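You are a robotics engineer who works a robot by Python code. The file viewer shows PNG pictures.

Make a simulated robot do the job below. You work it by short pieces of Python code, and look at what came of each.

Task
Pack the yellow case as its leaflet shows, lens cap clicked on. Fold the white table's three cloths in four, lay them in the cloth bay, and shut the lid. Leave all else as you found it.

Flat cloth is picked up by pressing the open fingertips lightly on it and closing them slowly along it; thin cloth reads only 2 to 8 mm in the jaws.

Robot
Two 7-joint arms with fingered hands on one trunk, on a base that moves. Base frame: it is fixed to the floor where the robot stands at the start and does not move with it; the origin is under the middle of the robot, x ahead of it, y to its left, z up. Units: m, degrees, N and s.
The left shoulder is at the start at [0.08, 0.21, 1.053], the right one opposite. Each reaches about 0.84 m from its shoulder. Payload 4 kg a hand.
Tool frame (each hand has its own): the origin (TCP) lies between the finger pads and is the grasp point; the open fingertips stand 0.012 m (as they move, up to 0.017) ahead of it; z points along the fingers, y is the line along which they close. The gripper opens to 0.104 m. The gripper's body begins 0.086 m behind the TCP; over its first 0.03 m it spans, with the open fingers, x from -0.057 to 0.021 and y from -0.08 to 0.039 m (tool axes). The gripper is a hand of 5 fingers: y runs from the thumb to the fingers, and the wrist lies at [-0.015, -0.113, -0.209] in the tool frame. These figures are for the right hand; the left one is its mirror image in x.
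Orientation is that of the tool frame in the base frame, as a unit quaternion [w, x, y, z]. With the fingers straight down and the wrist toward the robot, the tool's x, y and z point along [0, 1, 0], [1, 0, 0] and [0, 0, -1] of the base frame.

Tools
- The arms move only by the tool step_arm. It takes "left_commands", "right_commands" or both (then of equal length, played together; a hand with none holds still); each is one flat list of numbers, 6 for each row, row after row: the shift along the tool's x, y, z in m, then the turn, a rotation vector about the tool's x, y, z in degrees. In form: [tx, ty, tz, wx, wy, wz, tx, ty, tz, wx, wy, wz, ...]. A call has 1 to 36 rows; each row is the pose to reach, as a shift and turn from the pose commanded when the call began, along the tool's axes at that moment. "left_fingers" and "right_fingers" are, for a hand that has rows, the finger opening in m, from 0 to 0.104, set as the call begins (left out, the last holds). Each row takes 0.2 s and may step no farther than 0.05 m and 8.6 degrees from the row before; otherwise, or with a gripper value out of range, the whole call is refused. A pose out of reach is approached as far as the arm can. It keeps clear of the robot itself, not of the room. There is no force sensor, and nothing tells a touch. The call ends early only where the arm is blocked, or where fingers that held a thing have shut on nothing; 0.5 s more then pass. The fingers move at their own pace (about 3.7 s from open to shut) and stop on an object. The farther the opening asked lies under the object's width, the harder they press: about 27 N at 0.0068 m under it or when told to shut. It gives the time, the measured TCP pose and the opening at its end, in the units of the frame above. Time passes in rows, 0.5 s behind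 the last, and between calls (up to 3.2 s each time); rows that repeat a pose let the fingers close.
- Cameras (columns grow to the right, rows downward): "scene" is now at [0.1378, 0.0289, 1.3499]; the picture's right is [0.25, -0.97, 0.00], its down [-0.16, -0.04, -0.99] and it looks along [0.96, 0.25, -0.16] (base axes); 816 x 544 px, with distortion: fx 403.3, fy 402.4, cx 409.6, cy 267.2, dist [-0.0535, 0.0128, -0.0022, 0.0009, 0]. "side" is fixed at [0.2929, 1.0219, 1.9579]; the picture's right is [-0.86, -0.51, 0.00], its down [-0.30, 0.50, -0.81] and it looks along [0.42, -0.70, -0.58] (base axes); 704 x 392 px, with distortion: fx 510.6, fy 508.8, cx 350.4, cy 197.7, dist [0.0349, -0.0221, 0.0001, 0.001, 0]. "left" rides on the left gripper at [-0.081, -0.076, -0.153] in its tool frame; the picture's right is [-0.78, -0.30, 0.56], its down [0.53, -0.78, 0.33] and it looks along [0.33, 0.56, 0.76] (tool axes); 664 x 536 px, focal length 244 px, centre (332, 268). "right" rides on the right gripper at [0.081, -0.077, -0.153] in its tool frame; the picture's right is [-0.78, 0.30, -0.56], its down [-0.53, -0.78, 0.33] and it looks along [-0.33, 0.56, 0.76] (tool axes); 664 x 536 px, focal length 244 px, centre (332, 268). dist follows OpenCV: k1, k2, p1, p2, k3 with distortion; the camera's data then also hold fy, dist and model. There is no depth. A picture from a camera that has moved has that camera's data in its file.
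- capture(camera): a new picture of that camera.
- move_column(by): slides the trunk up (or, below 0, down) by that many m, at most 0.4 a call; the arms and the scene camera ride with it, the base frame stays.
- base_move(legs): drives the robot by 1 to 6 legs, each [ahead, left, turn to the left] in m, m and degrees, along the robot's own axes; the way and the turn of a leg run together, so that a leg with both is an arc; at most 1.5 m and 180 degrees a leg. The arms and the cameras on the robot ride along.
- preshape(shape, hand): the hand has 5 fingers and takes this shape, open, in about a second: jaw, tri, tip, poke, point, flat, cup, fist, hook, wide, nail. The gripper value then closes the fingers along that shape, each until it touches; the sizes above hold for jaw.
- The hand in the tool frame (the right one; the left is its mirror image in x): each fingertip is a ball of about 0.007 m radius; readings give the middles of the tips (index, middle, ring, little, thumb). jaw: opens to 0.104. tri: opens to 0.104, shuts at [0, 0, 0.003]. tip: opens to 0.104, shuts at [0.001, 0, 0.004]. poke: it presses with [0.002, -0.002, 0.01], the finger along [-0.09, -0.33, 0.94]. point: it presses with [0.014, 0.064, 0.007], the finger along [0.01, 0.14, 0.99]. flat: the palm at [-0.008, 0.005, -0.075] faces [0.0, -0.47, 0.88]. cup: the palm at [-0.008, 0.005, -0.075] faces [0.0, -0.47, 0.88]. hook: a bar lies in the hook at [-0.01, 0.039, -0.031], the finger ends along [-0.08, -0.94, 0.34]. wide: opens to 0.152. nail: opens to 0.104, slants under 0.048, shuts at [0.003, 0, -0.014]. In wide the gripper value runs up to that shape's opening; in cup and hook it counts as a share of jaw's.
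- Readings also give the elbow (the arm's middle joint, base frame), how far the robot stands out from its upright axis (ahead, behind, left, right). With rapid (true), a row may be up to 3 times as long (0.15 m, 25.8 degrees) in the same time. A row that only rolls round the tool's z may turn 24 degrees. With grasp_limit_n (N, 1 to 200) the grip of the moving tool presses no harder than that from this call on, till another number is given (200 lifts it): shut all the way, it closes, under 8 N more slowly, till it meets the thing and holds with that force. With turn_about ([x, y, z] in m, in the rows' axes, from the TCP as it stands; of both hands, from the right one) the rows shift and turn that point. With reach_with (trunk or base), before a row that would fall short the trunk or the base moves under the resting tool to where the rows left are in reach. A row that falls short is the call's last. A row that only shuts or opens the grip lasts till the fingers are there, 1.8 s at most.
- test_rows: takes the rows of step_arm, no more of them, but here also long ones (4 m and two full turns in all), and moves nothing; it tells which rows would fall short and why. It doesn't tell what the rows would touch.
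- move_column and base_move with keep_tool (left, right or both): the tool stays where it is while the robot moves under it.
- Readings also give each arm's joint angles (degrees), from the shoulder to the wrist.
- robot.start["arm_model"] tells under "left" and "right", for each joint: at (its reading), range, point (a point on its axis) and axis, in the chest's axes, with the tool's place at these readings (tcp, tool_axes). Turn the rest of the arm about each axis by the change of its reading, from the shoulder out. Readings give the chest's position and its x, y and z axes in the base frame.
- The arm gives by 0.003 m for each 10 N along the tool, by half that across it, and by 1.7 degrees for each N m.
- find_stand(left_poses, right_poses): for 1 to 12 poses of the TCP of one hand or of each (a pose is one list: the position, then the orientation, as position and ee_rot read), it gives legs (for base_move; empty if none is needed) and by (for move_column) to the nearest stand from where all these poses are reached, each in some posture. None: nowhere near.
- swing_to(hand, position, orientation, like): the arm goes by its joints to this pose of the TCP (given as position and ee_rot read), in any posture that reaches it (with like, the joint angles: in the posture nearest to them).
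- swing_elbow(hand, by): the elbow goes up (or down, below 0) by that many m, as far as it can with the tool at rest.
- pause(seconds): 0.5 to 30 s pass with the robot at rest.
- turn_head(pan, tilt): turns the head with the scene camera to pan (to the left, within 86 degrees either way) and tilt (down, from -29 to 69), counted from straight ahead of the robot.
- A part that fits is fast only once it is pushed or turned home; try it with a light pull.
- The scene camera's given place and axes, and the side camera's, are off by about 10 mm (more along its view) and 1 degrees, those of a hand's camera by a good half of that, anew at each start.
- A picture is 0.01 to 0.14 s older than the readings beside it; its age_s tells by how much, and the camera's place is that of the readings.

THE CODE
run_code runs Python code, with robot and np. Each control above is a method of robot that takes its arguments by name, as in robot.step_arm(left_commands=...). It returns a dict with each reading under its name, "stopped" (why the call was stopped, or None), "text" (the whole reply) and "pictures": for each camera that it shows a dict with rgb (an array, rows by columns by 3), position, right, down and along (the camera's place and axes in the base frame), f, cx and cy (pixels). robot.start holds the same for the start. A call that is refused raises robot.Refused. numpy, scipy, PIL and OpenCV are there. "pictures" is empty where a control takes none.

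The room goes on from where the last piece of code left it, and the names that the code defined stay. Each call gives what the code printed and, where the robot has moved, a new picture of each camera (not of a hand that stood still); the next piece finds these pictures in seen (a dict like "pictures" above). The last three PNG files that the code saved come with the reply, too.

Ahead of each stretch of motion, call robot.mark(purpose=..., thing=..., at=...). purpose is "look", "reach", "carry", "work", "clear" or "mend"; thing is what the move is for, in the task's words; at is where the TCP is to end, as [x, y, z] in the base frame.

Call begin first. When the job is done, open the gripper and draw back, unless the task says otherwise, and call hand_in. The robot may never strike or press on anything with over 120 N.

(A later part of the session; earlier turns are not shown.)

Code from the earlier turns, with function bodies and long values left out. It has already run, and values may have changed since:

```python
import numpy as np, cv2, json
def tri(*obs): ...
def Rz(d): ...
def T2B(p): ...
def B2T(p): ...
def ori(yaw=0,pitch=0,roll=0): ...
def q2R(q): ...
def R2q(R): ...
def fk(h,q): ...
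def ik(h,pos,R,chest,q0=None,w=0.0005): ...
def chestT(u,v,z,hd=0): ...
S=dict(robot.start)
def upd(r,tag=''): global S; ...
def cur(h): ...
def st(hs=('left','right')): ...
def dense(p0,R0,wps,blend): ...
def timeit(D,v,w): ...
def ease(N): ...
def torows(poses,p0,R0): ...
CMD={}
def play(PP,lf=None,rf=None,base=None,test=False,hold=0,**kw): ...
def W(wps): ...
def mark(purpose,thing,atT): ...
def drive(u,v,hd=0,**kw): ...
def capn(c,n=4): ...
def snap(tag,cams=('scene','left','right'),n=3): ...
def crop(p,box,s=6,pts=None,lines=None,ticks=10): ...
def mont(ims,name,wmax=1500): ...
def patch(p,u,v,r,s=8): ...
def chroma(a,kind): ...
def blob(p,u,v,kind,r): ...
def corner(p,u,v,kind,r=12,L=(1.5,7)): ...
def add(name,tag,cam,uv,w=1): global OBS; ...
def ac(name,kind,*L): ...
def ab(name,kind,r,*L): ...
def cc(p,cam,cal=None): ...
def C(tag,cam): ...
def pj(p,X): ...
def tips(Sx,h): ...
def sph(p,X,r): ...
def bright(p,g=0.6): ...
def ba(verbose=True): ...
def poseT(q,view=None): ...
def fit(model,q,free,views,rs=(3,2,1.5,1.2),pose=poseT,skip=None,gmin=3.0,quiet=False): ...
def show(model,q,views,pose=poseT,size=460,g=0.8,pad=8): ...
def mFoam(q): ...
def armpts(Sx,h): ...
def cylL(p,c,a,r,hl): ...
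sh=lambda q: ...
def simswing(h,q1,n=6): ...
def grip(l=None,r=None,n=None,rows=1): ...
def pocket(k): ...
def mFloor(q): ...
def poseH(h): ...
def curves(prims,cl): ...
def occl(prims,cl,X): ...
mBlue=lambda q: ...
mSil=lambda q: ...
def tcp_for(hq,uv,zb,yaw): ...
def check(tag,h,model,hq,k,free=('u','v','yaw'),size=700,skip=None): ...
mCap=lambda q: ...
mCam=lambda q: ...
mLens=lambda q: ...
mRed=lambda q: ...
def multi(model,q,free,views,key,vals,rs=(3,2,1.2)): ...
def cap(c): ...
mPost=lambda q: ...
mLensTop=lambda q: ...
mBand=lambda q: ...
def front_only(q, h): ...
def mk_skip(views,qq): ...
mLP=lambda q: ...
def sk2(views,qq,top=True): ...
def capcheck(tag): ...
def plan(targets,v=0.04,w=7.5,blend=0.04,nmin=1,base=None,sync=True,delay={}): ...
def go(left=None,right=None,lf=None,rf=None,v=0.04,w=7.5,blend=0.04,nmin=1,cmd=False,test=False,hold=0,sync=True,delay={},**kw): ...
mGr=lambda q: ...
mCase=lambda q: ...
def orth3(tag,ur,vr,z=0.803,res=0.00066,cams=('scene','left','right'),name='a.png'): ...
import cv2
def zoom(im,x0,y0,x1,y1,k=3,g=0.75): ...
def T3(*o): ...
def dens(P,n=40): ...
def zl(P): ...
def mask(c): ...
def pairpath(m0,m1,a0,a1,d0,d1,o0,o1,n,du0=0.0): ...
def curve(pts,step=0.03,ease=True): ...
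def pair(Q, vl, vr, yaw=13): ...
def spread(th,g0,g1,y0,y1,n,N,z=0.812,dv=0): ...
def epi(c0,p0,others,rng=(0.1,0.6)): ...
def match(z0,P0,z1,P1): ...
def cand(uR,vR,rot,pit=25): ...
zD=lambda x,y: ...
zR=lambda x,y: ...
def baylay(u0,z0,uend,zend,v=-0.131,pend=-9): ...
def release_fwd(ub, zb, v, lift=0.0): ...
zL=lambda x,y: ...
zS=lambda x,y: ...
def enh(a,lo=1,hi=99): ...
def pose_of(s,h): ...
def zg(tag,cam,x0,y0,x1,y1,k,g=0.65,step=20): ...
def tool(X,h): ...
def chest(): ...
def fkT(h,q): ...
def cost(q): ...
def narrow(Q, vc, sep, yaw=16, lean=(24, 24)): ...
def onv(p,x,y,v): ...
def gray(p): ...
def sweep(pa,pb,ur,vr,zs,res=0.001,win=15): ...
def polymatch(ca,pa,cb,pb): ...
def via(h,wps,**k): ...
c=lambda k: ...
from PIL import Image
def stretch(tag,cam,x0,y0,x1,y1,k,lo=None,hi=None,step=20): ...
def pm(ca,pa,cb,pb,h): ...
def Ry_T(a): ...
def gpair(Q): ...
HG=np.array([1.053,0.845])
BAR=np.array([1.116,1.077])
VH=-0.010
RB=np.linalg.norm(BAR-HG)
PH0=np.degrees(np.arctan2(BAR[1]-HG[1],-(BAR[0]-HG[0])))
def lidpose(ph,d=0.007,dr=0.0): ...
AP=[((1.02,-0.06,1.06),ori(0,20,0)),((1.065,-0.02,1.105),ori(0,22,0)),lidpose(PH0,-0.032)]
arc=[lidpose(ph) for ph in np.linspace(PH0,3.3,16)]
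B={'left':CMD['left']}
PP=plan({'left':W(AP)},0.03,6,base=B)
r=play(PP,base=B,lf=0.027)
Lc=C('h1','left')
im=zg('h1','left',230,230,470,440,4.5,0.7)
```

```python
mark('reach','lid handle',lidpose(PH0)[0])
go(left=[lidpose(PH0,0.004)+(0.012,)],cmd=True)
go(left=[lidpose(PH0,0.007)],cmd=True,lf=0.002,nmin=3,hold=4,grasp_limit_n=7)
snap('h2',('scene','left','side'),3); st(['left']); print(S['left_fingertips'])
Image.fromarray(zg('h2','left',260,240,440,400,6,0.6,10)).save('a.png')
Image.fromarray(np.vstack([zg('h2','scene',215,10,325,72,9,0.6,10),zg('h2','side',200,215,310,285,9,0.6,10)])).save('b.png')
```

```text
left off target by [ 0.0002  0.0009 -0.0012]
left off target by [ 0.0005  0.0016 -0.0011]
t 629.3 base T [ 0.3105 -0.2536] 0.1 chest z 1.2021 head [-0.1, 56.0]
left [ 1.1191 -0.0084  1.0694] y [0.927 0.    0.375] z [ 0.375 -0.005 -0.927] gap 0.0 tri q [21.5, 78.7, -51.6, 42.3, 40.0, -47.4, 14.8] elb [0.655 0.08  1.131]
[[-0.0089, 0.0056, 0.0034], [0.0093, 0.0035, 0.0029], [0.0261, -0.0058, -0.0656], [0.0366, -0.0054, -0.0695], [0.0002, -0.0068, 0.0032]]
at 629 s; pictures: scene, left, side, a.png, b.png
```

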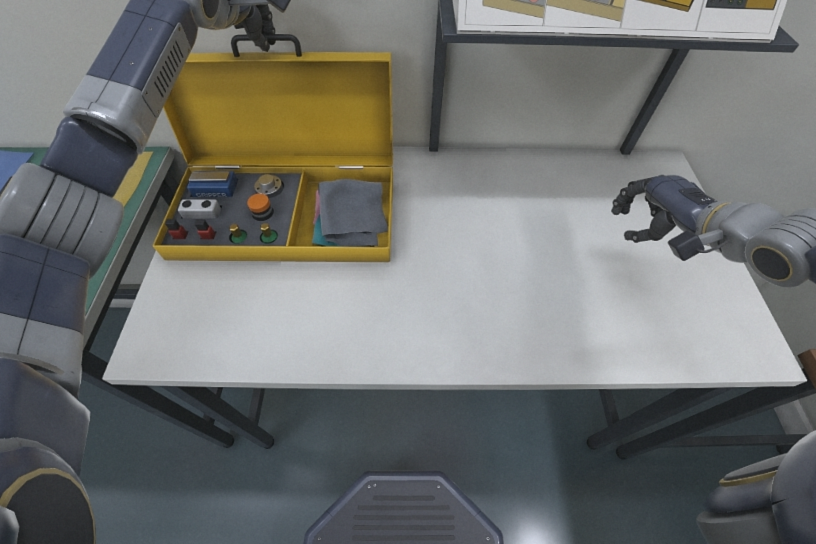

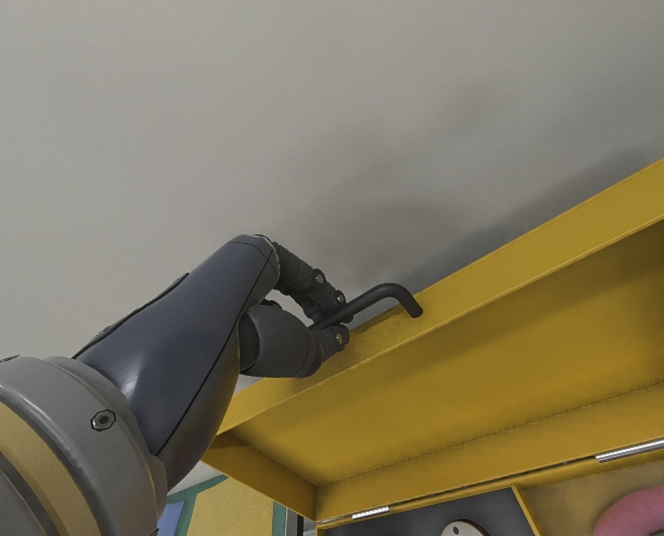

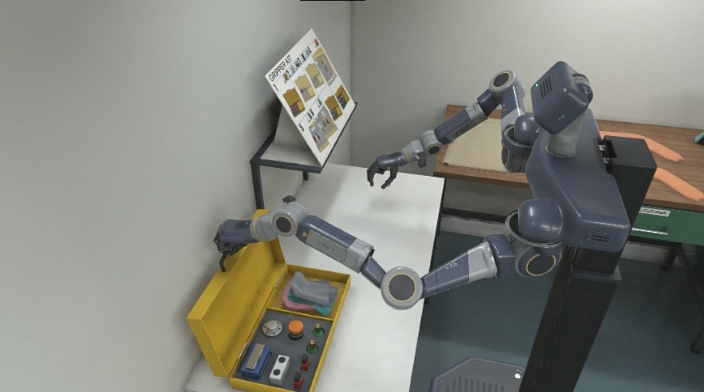

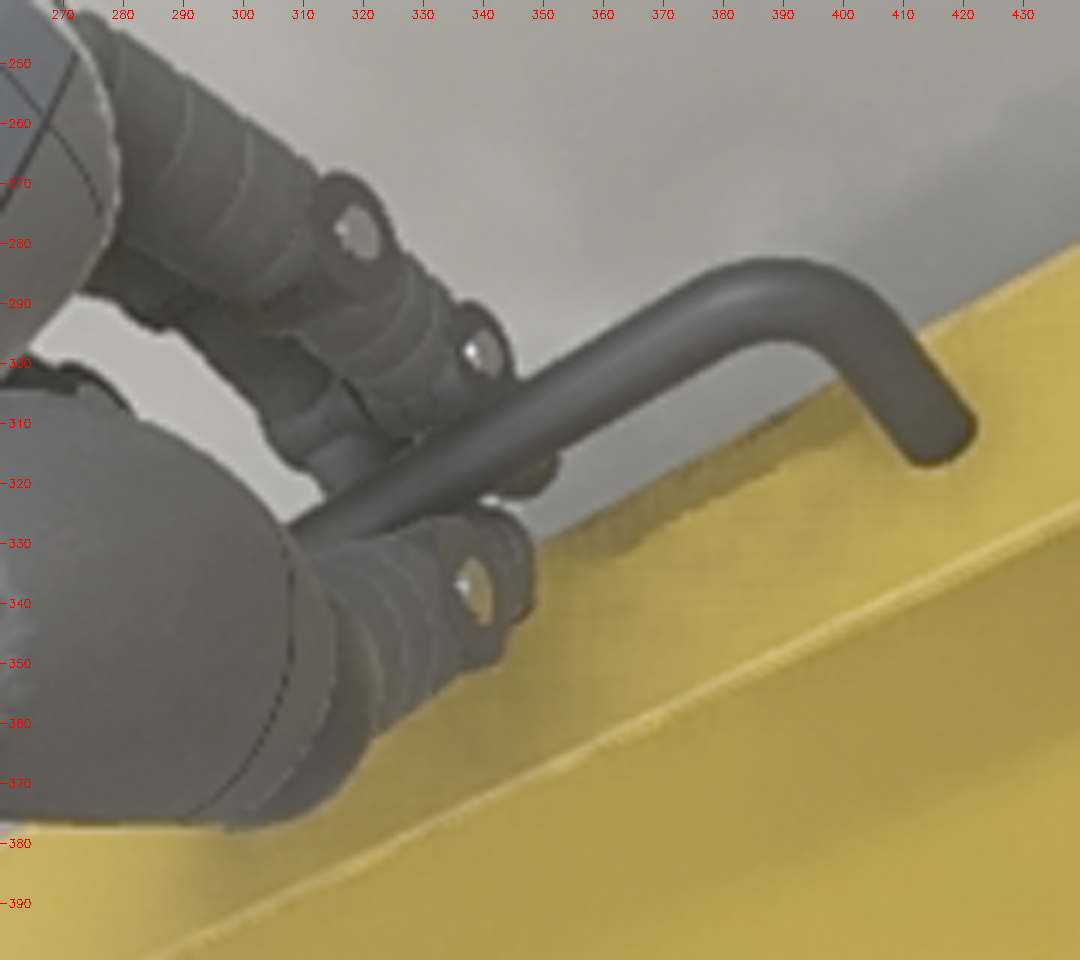

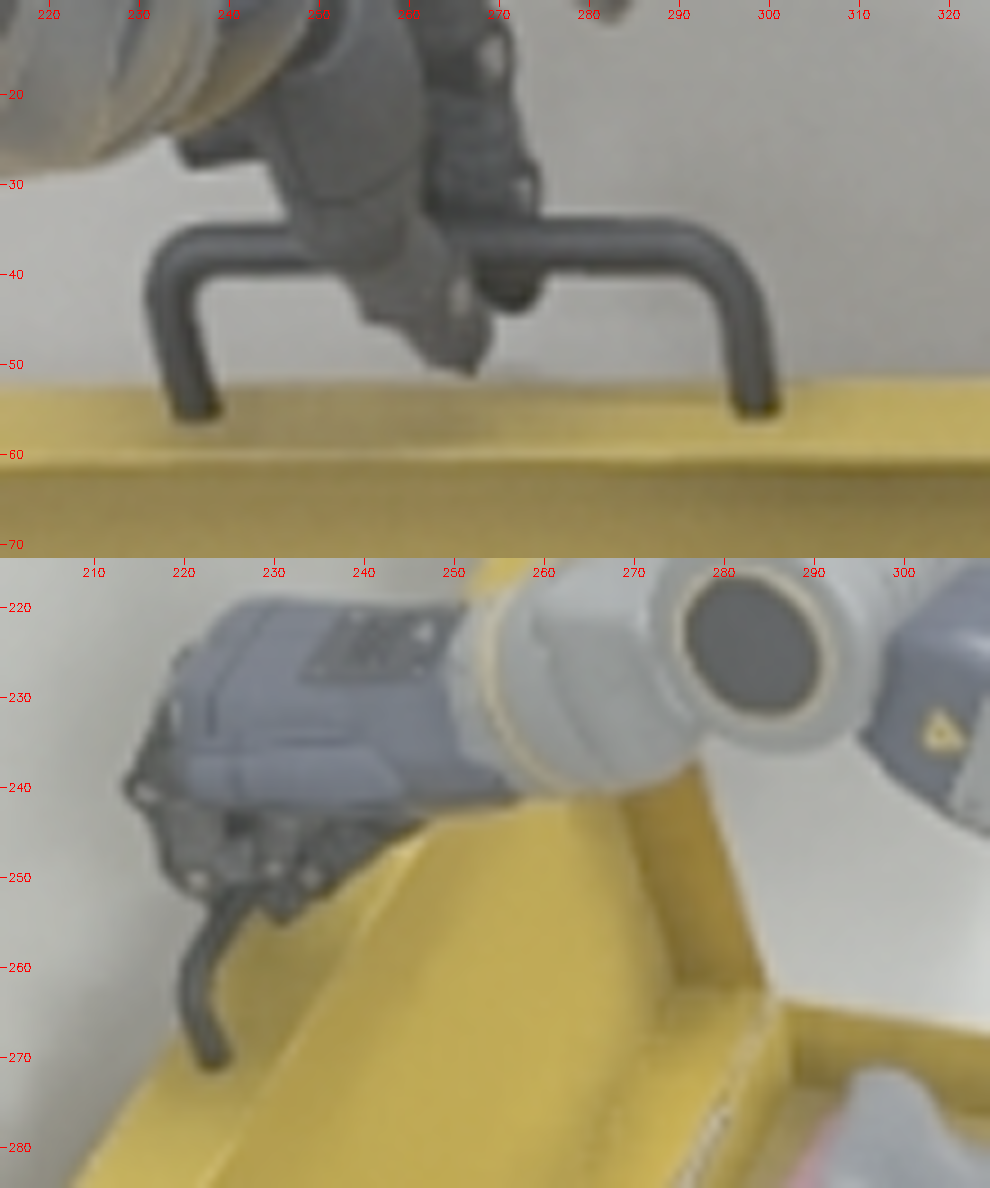

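```python
s=np.arange(1,21)/20; s=0.6*s*s*(3-2*s)+0.4*s
PP={'left':[(T2B(lidpose(ph)[0]),lidpose(ph)[1]) for ph in PH0+(16-PH0)*s]}
mark('work','lid: shut it',lidpose(16)[0])
r=play(PP,base={'left':CMD['left']})
snap('h3',('scene','left','side'),3); st(['left']); print(S['left_fingertips'])
Image.fromarray(zg('h3','scene',130,120,420,320,4,0.7,20)).save('a.png')
Image.fromarray(zg('h3','left',200,120,664,480,2.5,0.7,20)).save('b.png')
```

```text
left off target by [ 0.0025  0.001  -0.    ]
t 633.8 base T [ 0.3105 -0.2536] 0.1 chest z 1.2032 head [-0.1, 56.0]
left [ 0.8296 -0.009   0.9066] y [0.665 0.004 0.747] z [ 0.747  0.    -0.665] gap 0.0 tri q [106.7, 35.4, -125.6, 107.9, -59.9, -22.1, 90.0] elb [0.32  0.127 0.966]
[[-0.0075, 0.0058, 0.0036], [0.0093, 0.0035, 0.0029], [0.0248, -0.0039, -0.0657], [0.0368, -0.0066, -0.0712], [0.0002, -0.0068, 0.0032]]
at 634 s; pictures: scene, left, side, a.png, b.png
```

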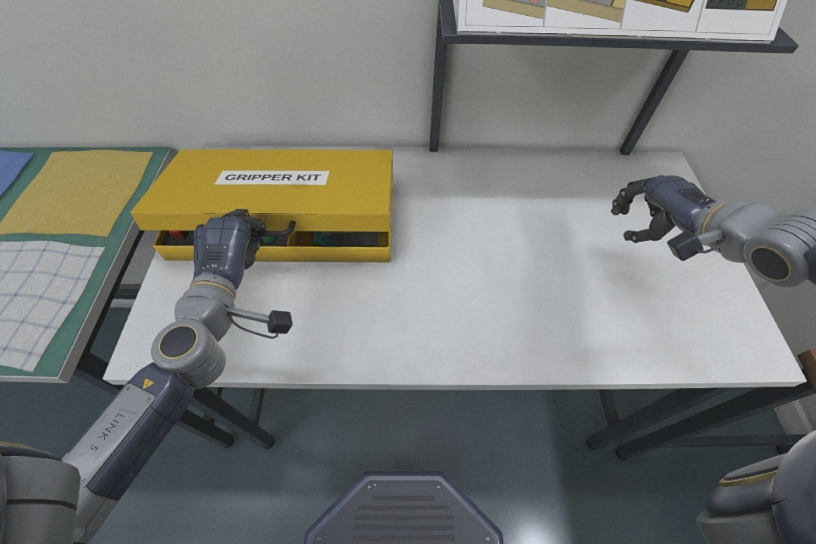

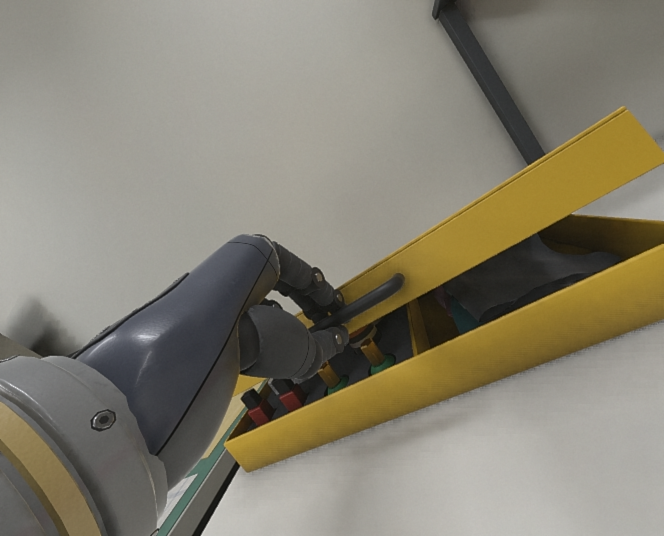

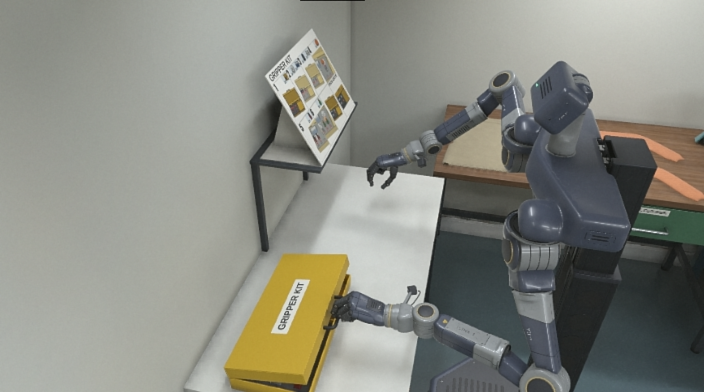

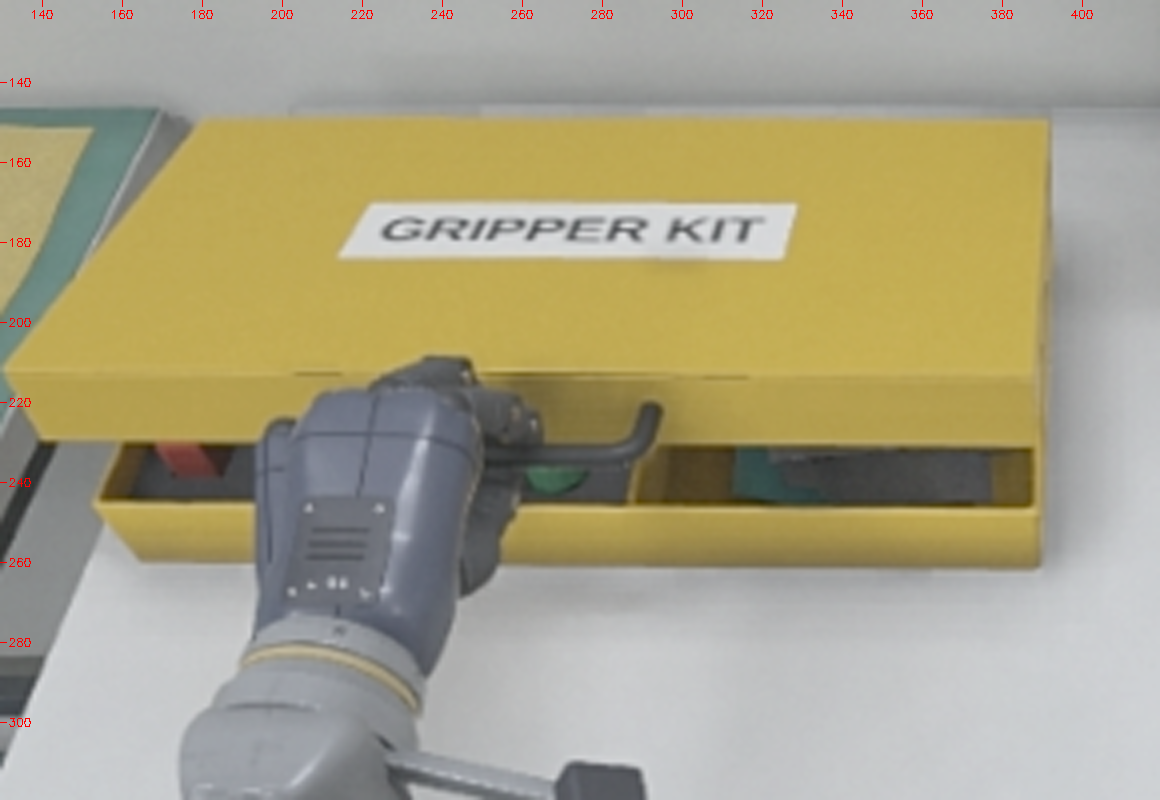

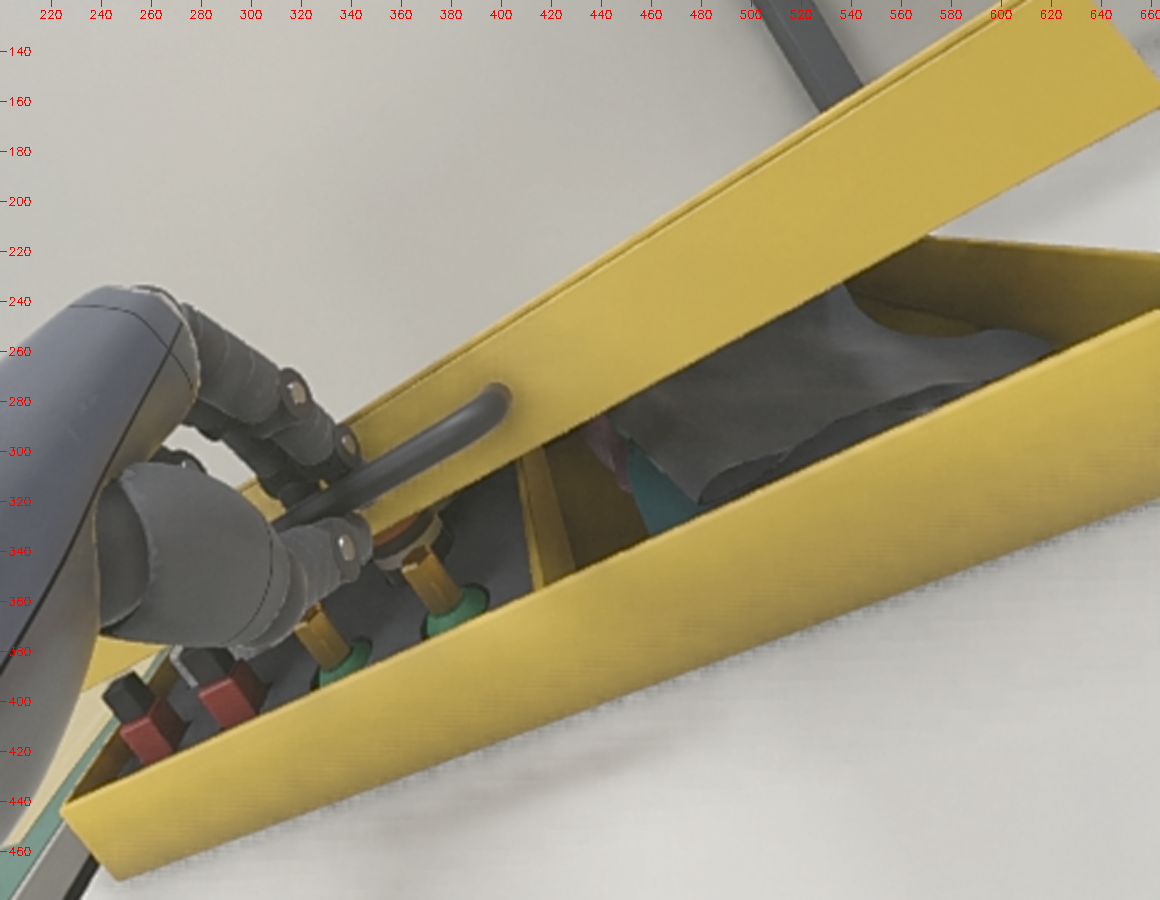

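```python
st(['left'])
def lidpose2(ph,p,d=0.007,dr=0.0):
    a=np.radians(p); f=np.radians(ph)
    b=HG+(RB+dr)*np.array([-np.cos(f),np.sin(f)]); t=b+d*np.array([np.sin(a),-np.cos(a)])
    return (t[0],VH,t[1]),ori(0,p)
p16=np.interp(16,[4,40,75,PH0],[52,41,30,22]); print(p16)
B={'left':CMD['left']}
for pend in (52,48,44):
    s=np.array([0.15,0.38,0.6,0.78,0.91,1.0])
    rows=[lidpose2(16+(3.3-16)*k,p16+(pend-p16)*k) for k in s]
    ret=[lidpose2(3.3,pend,-0.01),lidpose2(3.3,pend-2,-0.035),((0.775,VH,0.925),ori(0,35)),((0.76,VH,0.98),ori(0,20))]
    r=robot.test_rows(left_commands=torows([(T2B(p),R) for p,R in rows+ret],*B['left'])); print(pend,r['text'].split('\n')[0])
```

```text
t 633.8 base T [ 0.3105 -0.2536] 0.1 chest z 1.2032 head [-0.1, 56.0]
left [ 0.8296 -0.009   0.9066] y [0.665 0.004 0.747] z [ 0.747  0.    -0.665] gap 0.0 tri q [106.7, 35.4, -125.6, 107.9, -59.9, -22.1, 90.0] elb [0.32  0.127 0.966]
48.333333333333336
52 every row is in reach
48 every row is in reach
44 every row is in reach
at 634 s; pictures: scene, side
```

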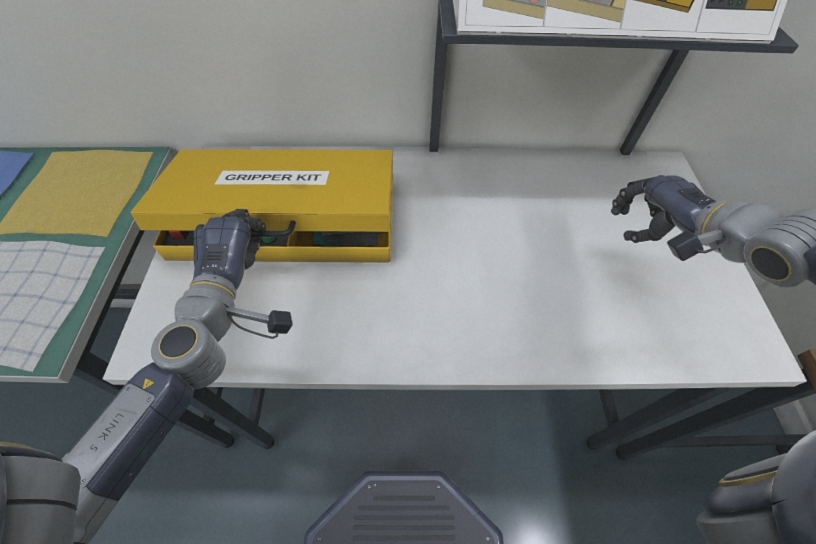

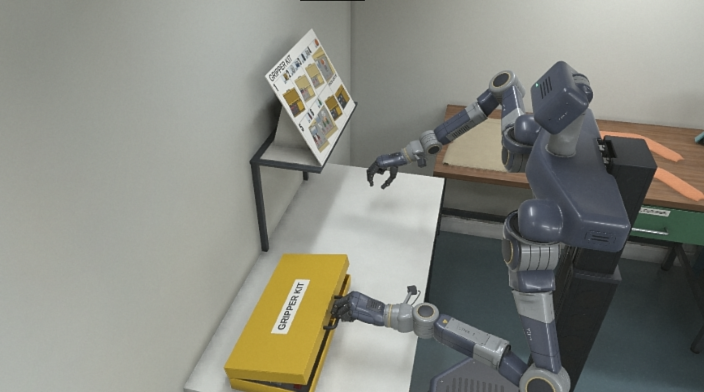

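```python
Sc=C('h3','scene')
for th in (0,10,11,12,13): print(th,pj(Sc,T2B((HG[0]-0.209*np.cos(np.radians(th)),-0.2,HG[1]+0.209*np.sin(np.radians(th))))).round(1))
s=np.array([0.13,0.33,0.55,0.73,0.86,0.95,1.0])
rows=[lidpose2(16+(3.4-16)*k,p16+(51-p16)*k,dr=0.001*k) for k in s]
mark('work','lid: shut it',rows[-1][0])
r=play({'left':[(T2B(p),R) for p,R in rows]},base={'left':CMD['left']})
snap('h4',('scene','left','side'),3); st(['left']); print(S['left_fingertips'])
Image.fromarray(zg('h4','scene',130,120,420,320,4,0.7,20)).save('a.png')
Image.fromarray(zg('h4','left',200,120,664,480,2.5,0.7,20)).save('b.png')
```

```text
0 [[375.2 248.2]]
10 [[374. 234.]]
11 [[373.9 232.4]]
12 [[373.8 230.7]]
13 [[373.7 229. ]]
left off target by [0.0026 0.001  0.0029]
t 635.6 base T [ 0.3106 -0.2537] 0.1 chest z 1.2027 head [-0.1, 56.0]
left [ 0.8201 -0.009   0.8578] y [0.623 0.01  0.782] z [ 0.782 -0.004 -0.623] gap 0.0 tri q [99.5, 41.2, -133.3, 98.2, -87.4, -35.0, 124.4] elb [0.339 0.16  0.986]
[[-0.0091, 0.0086, 0.0044], [0.0087, 0.0061, 0.0038], [0.0248, -0.0039, -0.0657], [0.0368, -0.0066, -0.0712], [0.0007, -0.0049, 0.0022]]
at 636 s; pictures: scene, left, side, a.png, b.png
```

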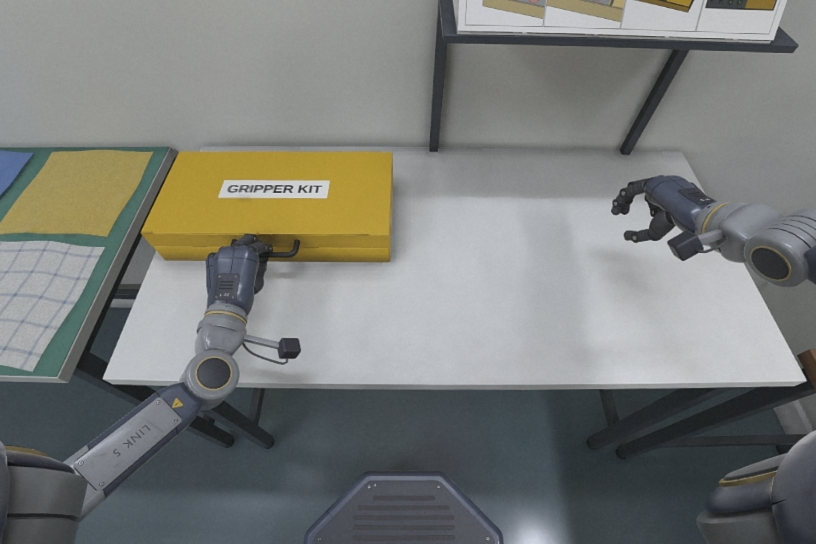

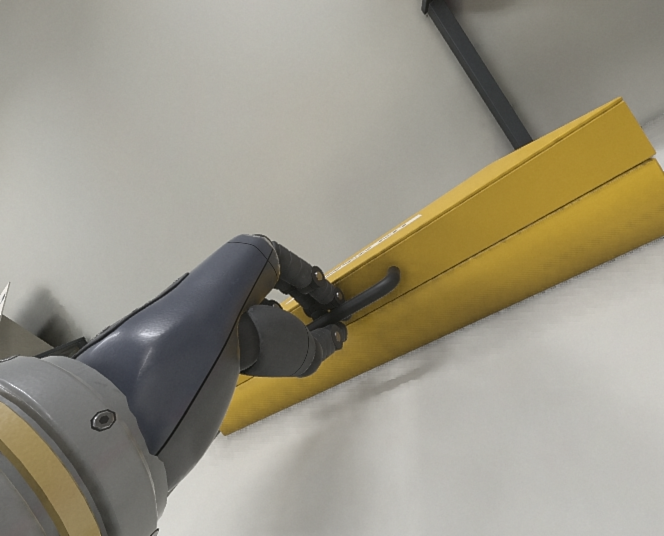

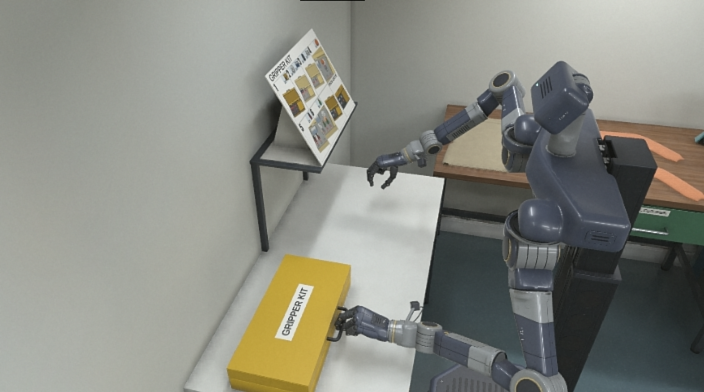

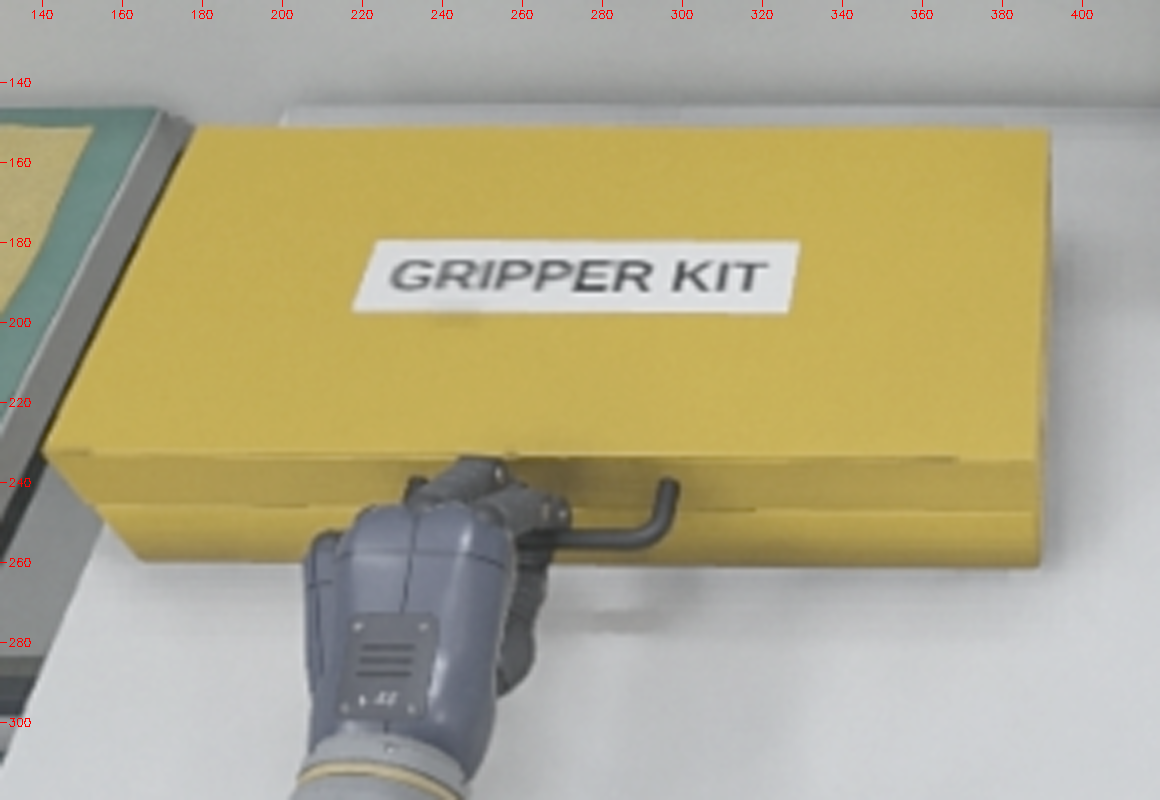

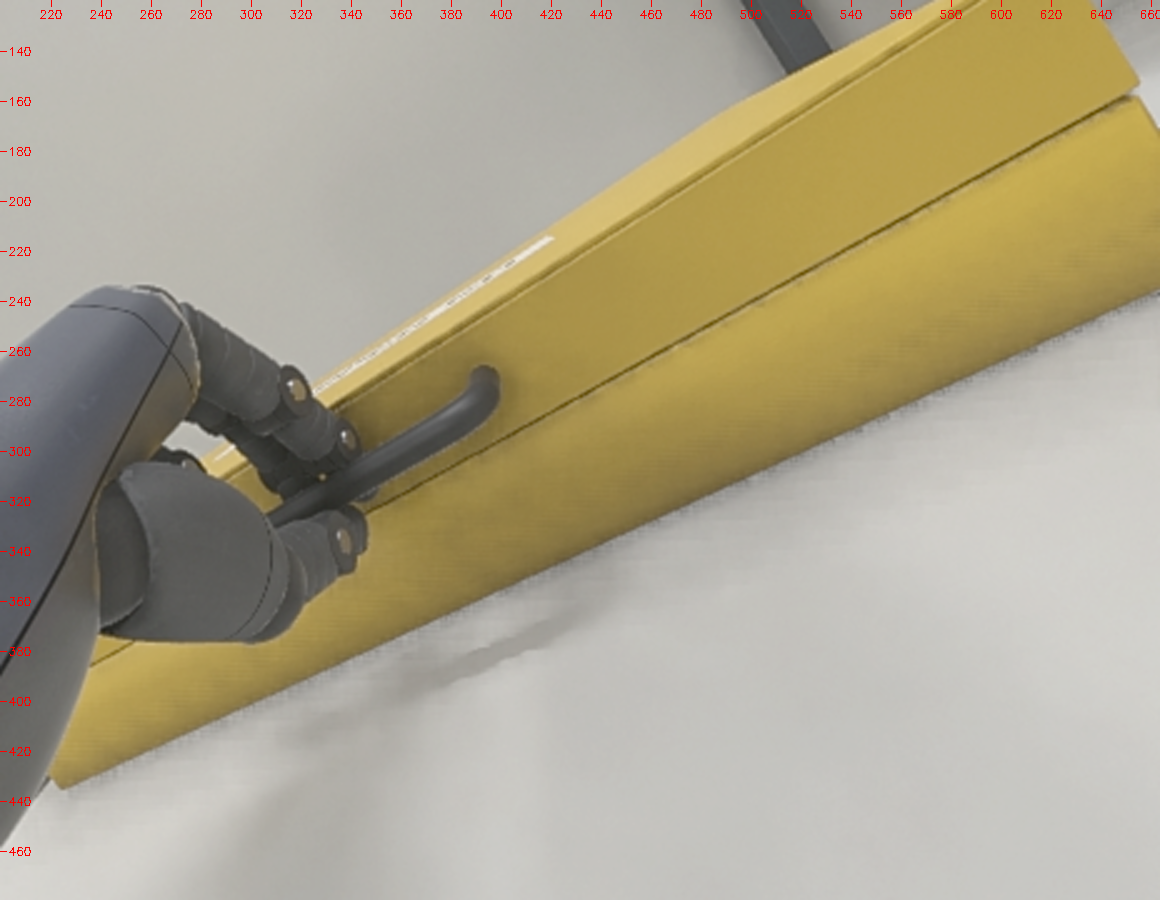

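```python
Sc,Lc=C('h4','scene'),C('h4','left')
pm(Lc,[(345,311.7),(360,303),(378,292.5)],Sc,[(255,253.7),(292,254)],'left')
print('cmd',B2T(CMD['left'][0]))
```

```text
(345, 311.7) 0.0001 [270.4 253.8] [ 0.8169 -0.0239  0.8626] [-0.0149  0.0016 -0.0055]
(360, 303) 0.0 [278.3 253.9] [ 0.8168 -0.0375  0.8626] [-0.0285  0.0014 -0.0055]
(378, 292.5) 0.0001 [287. 254.] [ 0.8167 -0.0526  0.8627] [-0.0436  0.0013 -0.0055]
cmd [ 0.8175 -0.01    0.8549]
at 636 s; pictures: none, as the robot has not moved
```

```python
bar=np.array([0.8168,0.8626]); a=np.radians(51); zt2=np.array([np.sin(a),-np.cos(a)])
def off(d,p=51):
    t=bar+d*zt2; return (t[0],VH,t[1]),ori(0,p)
rows1=[off(0.0055),off(0.005),off(0.004),off(0.0),off(-0.010),off(-0.024),off(-0.038,50)]
P1={'left':[(T2B(p),R) for p,R in rows1]}
END=(0.755,0.0,0.98)
P2=plan({'left':W([((0.768,-0.006,0.925),ori(0,36)),(END,ori(0,20))])},0.028,6,base={'left':P1['left'][-1]})
B={'left':CMD['left']}
r=play({'left':P1['left']+P2['left']},base=B,test=True)
if 'every row is in reach' in r['text']:
    mark('clear','lid handle: let go and draw back',END)
    r=play(P1,base=B,lf=0.021)
    if not r.get('stopped'): r=play(P2,base={'left':CMD['left']},lf=0.07)
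    snap('h5',('scene','left','right','side'),3); st()
    Image.fromarray(zg('h5','scene',130,120,420,320,4,0.7,20)).save('a.png')
    Image.fromarray(zg('h5','side',200,230,380,392,6,0.7,20)).save('b.png')
    Image.fromarray(zg('h5','right',0,0,332,268,3.5,0.7,20)).save('c.png')
```

```text
14 rows; every row is in reach
left fingertips at the last pose, as now bent (base frame): [[0.734, 0.212, 0.977], [0.727, 0.228, 0.978], [0.691, 0.234, 1.038], [0.683, 0.245, 1.043], [0.719, 0.217, 0.975]]
left off target by [-0.0004  0.0009 -0.0014]
left off target by [-0.0004  0.0012 -0.0008]
t 639.4 base T [ 0.3105 -0.2536] 0.1 chest z 1.2017 head [-0.1, 56.0]
left [0.7546 0.0012 0.9792] y [ 0.94  -0.003  0.341] z [ 0.341 -0.003 -0.94 ] gap 0.072 tri q [79.2, 98.2, -114.1, 132.5, 13.6, -47.3, 92.6] elb [0.425 0.251 1.253]
right [ 0.84   -0.6093  0.9299] y [0.921 0.182 0.343] z [ 0.318  0.154 -0.935] gap 0.0294 tri q [75.6, 102.4, -128.7, 96.5, 79.4, 6.9, 25.2] elb [ 0.45  -0.748  1.278]
at 639 s; pictures: scene, left, side, a.png, b.png, c.png
```

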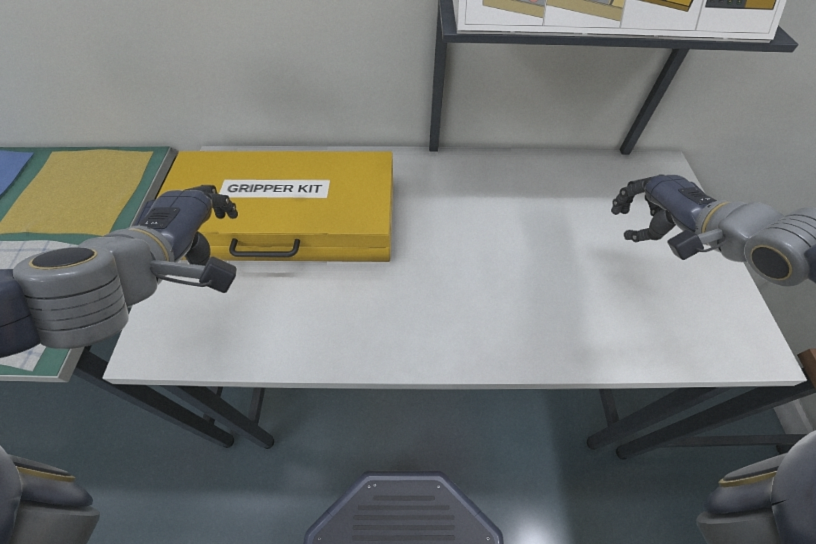

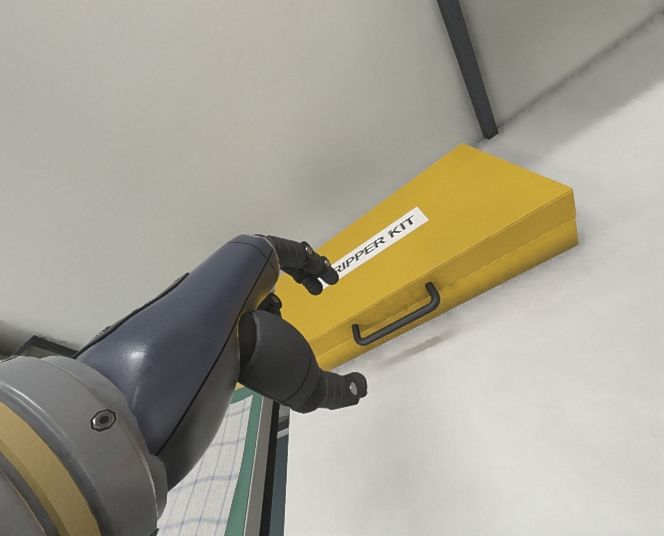

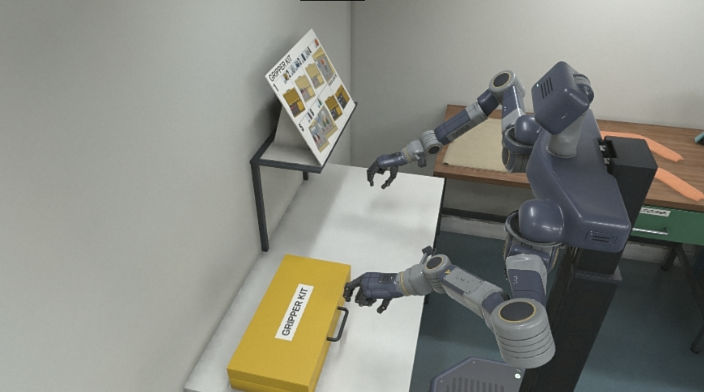

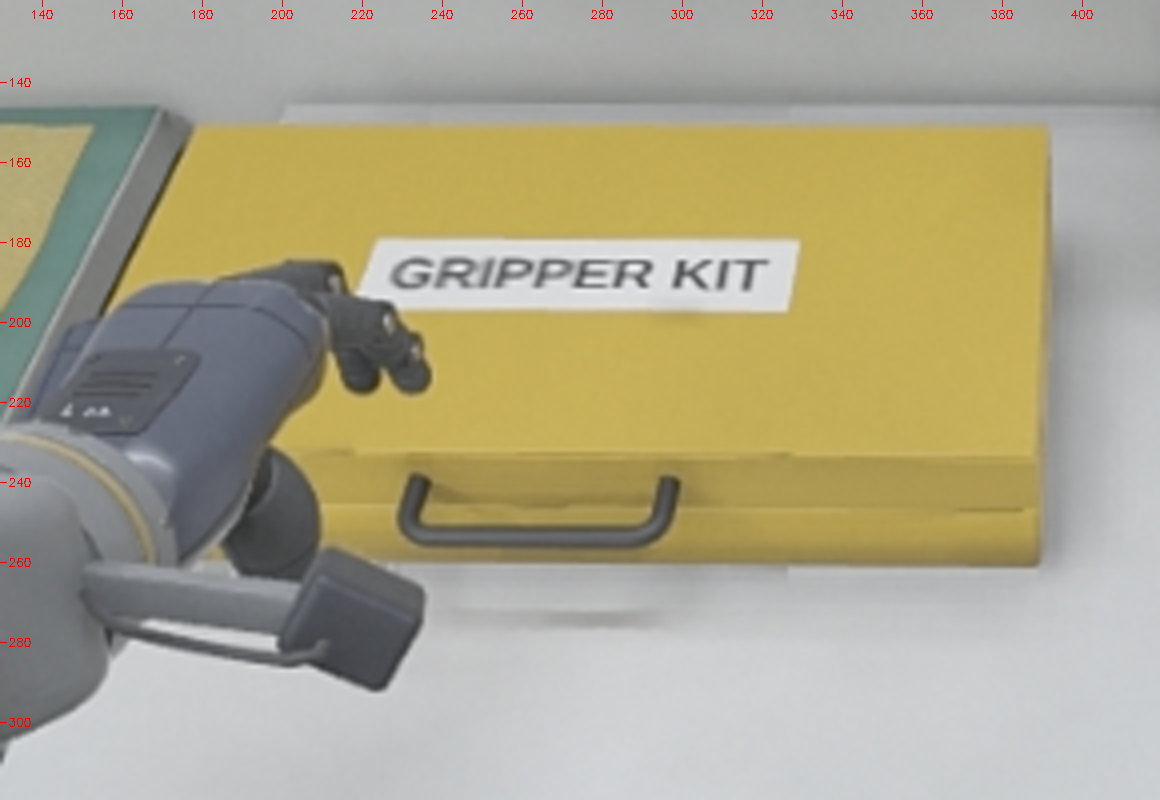

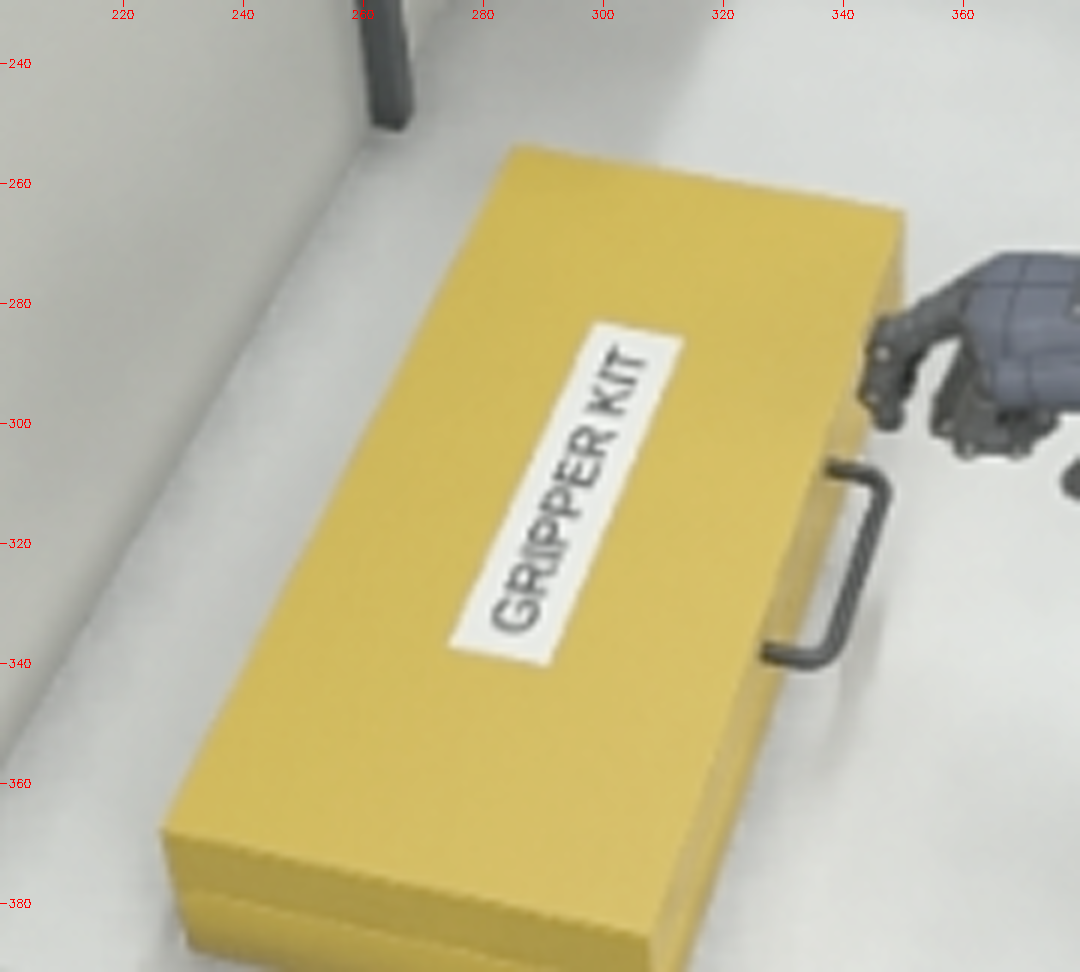

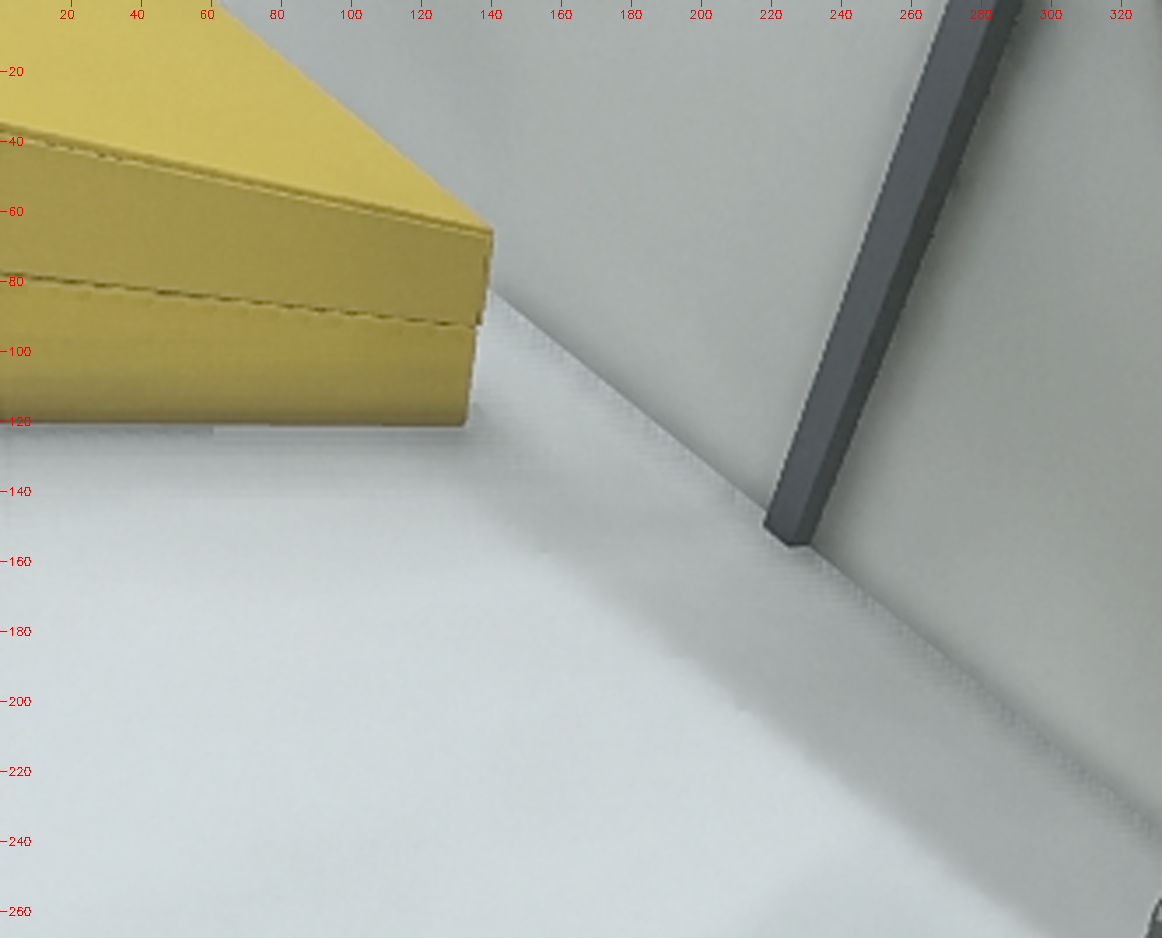

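```python
s0=robot.start['pictures']['side']['rgb']; s1=C('h5','side')['rgb']
Image.fromarray(cv2.resize(np.vstack([s0,s1]).astype(np.uint8),None,fx=1.5,fy=1.5,interpolation=cv2.INTER_CUBIC)).save('a.png')
```

```text
at 639 s; pictures: a.png
```

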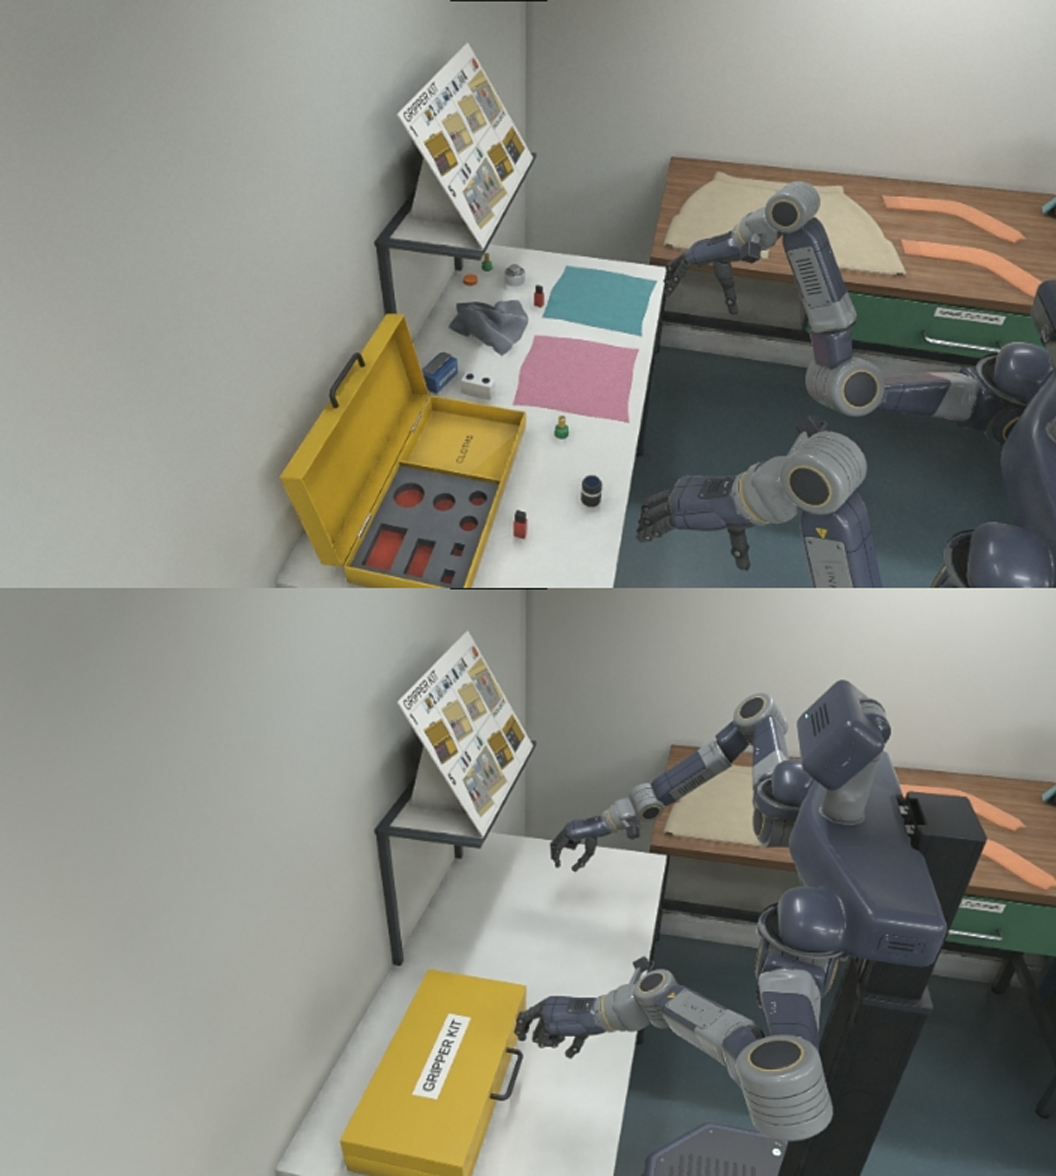

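Request:
hand_in()

```text
Handed in.
```

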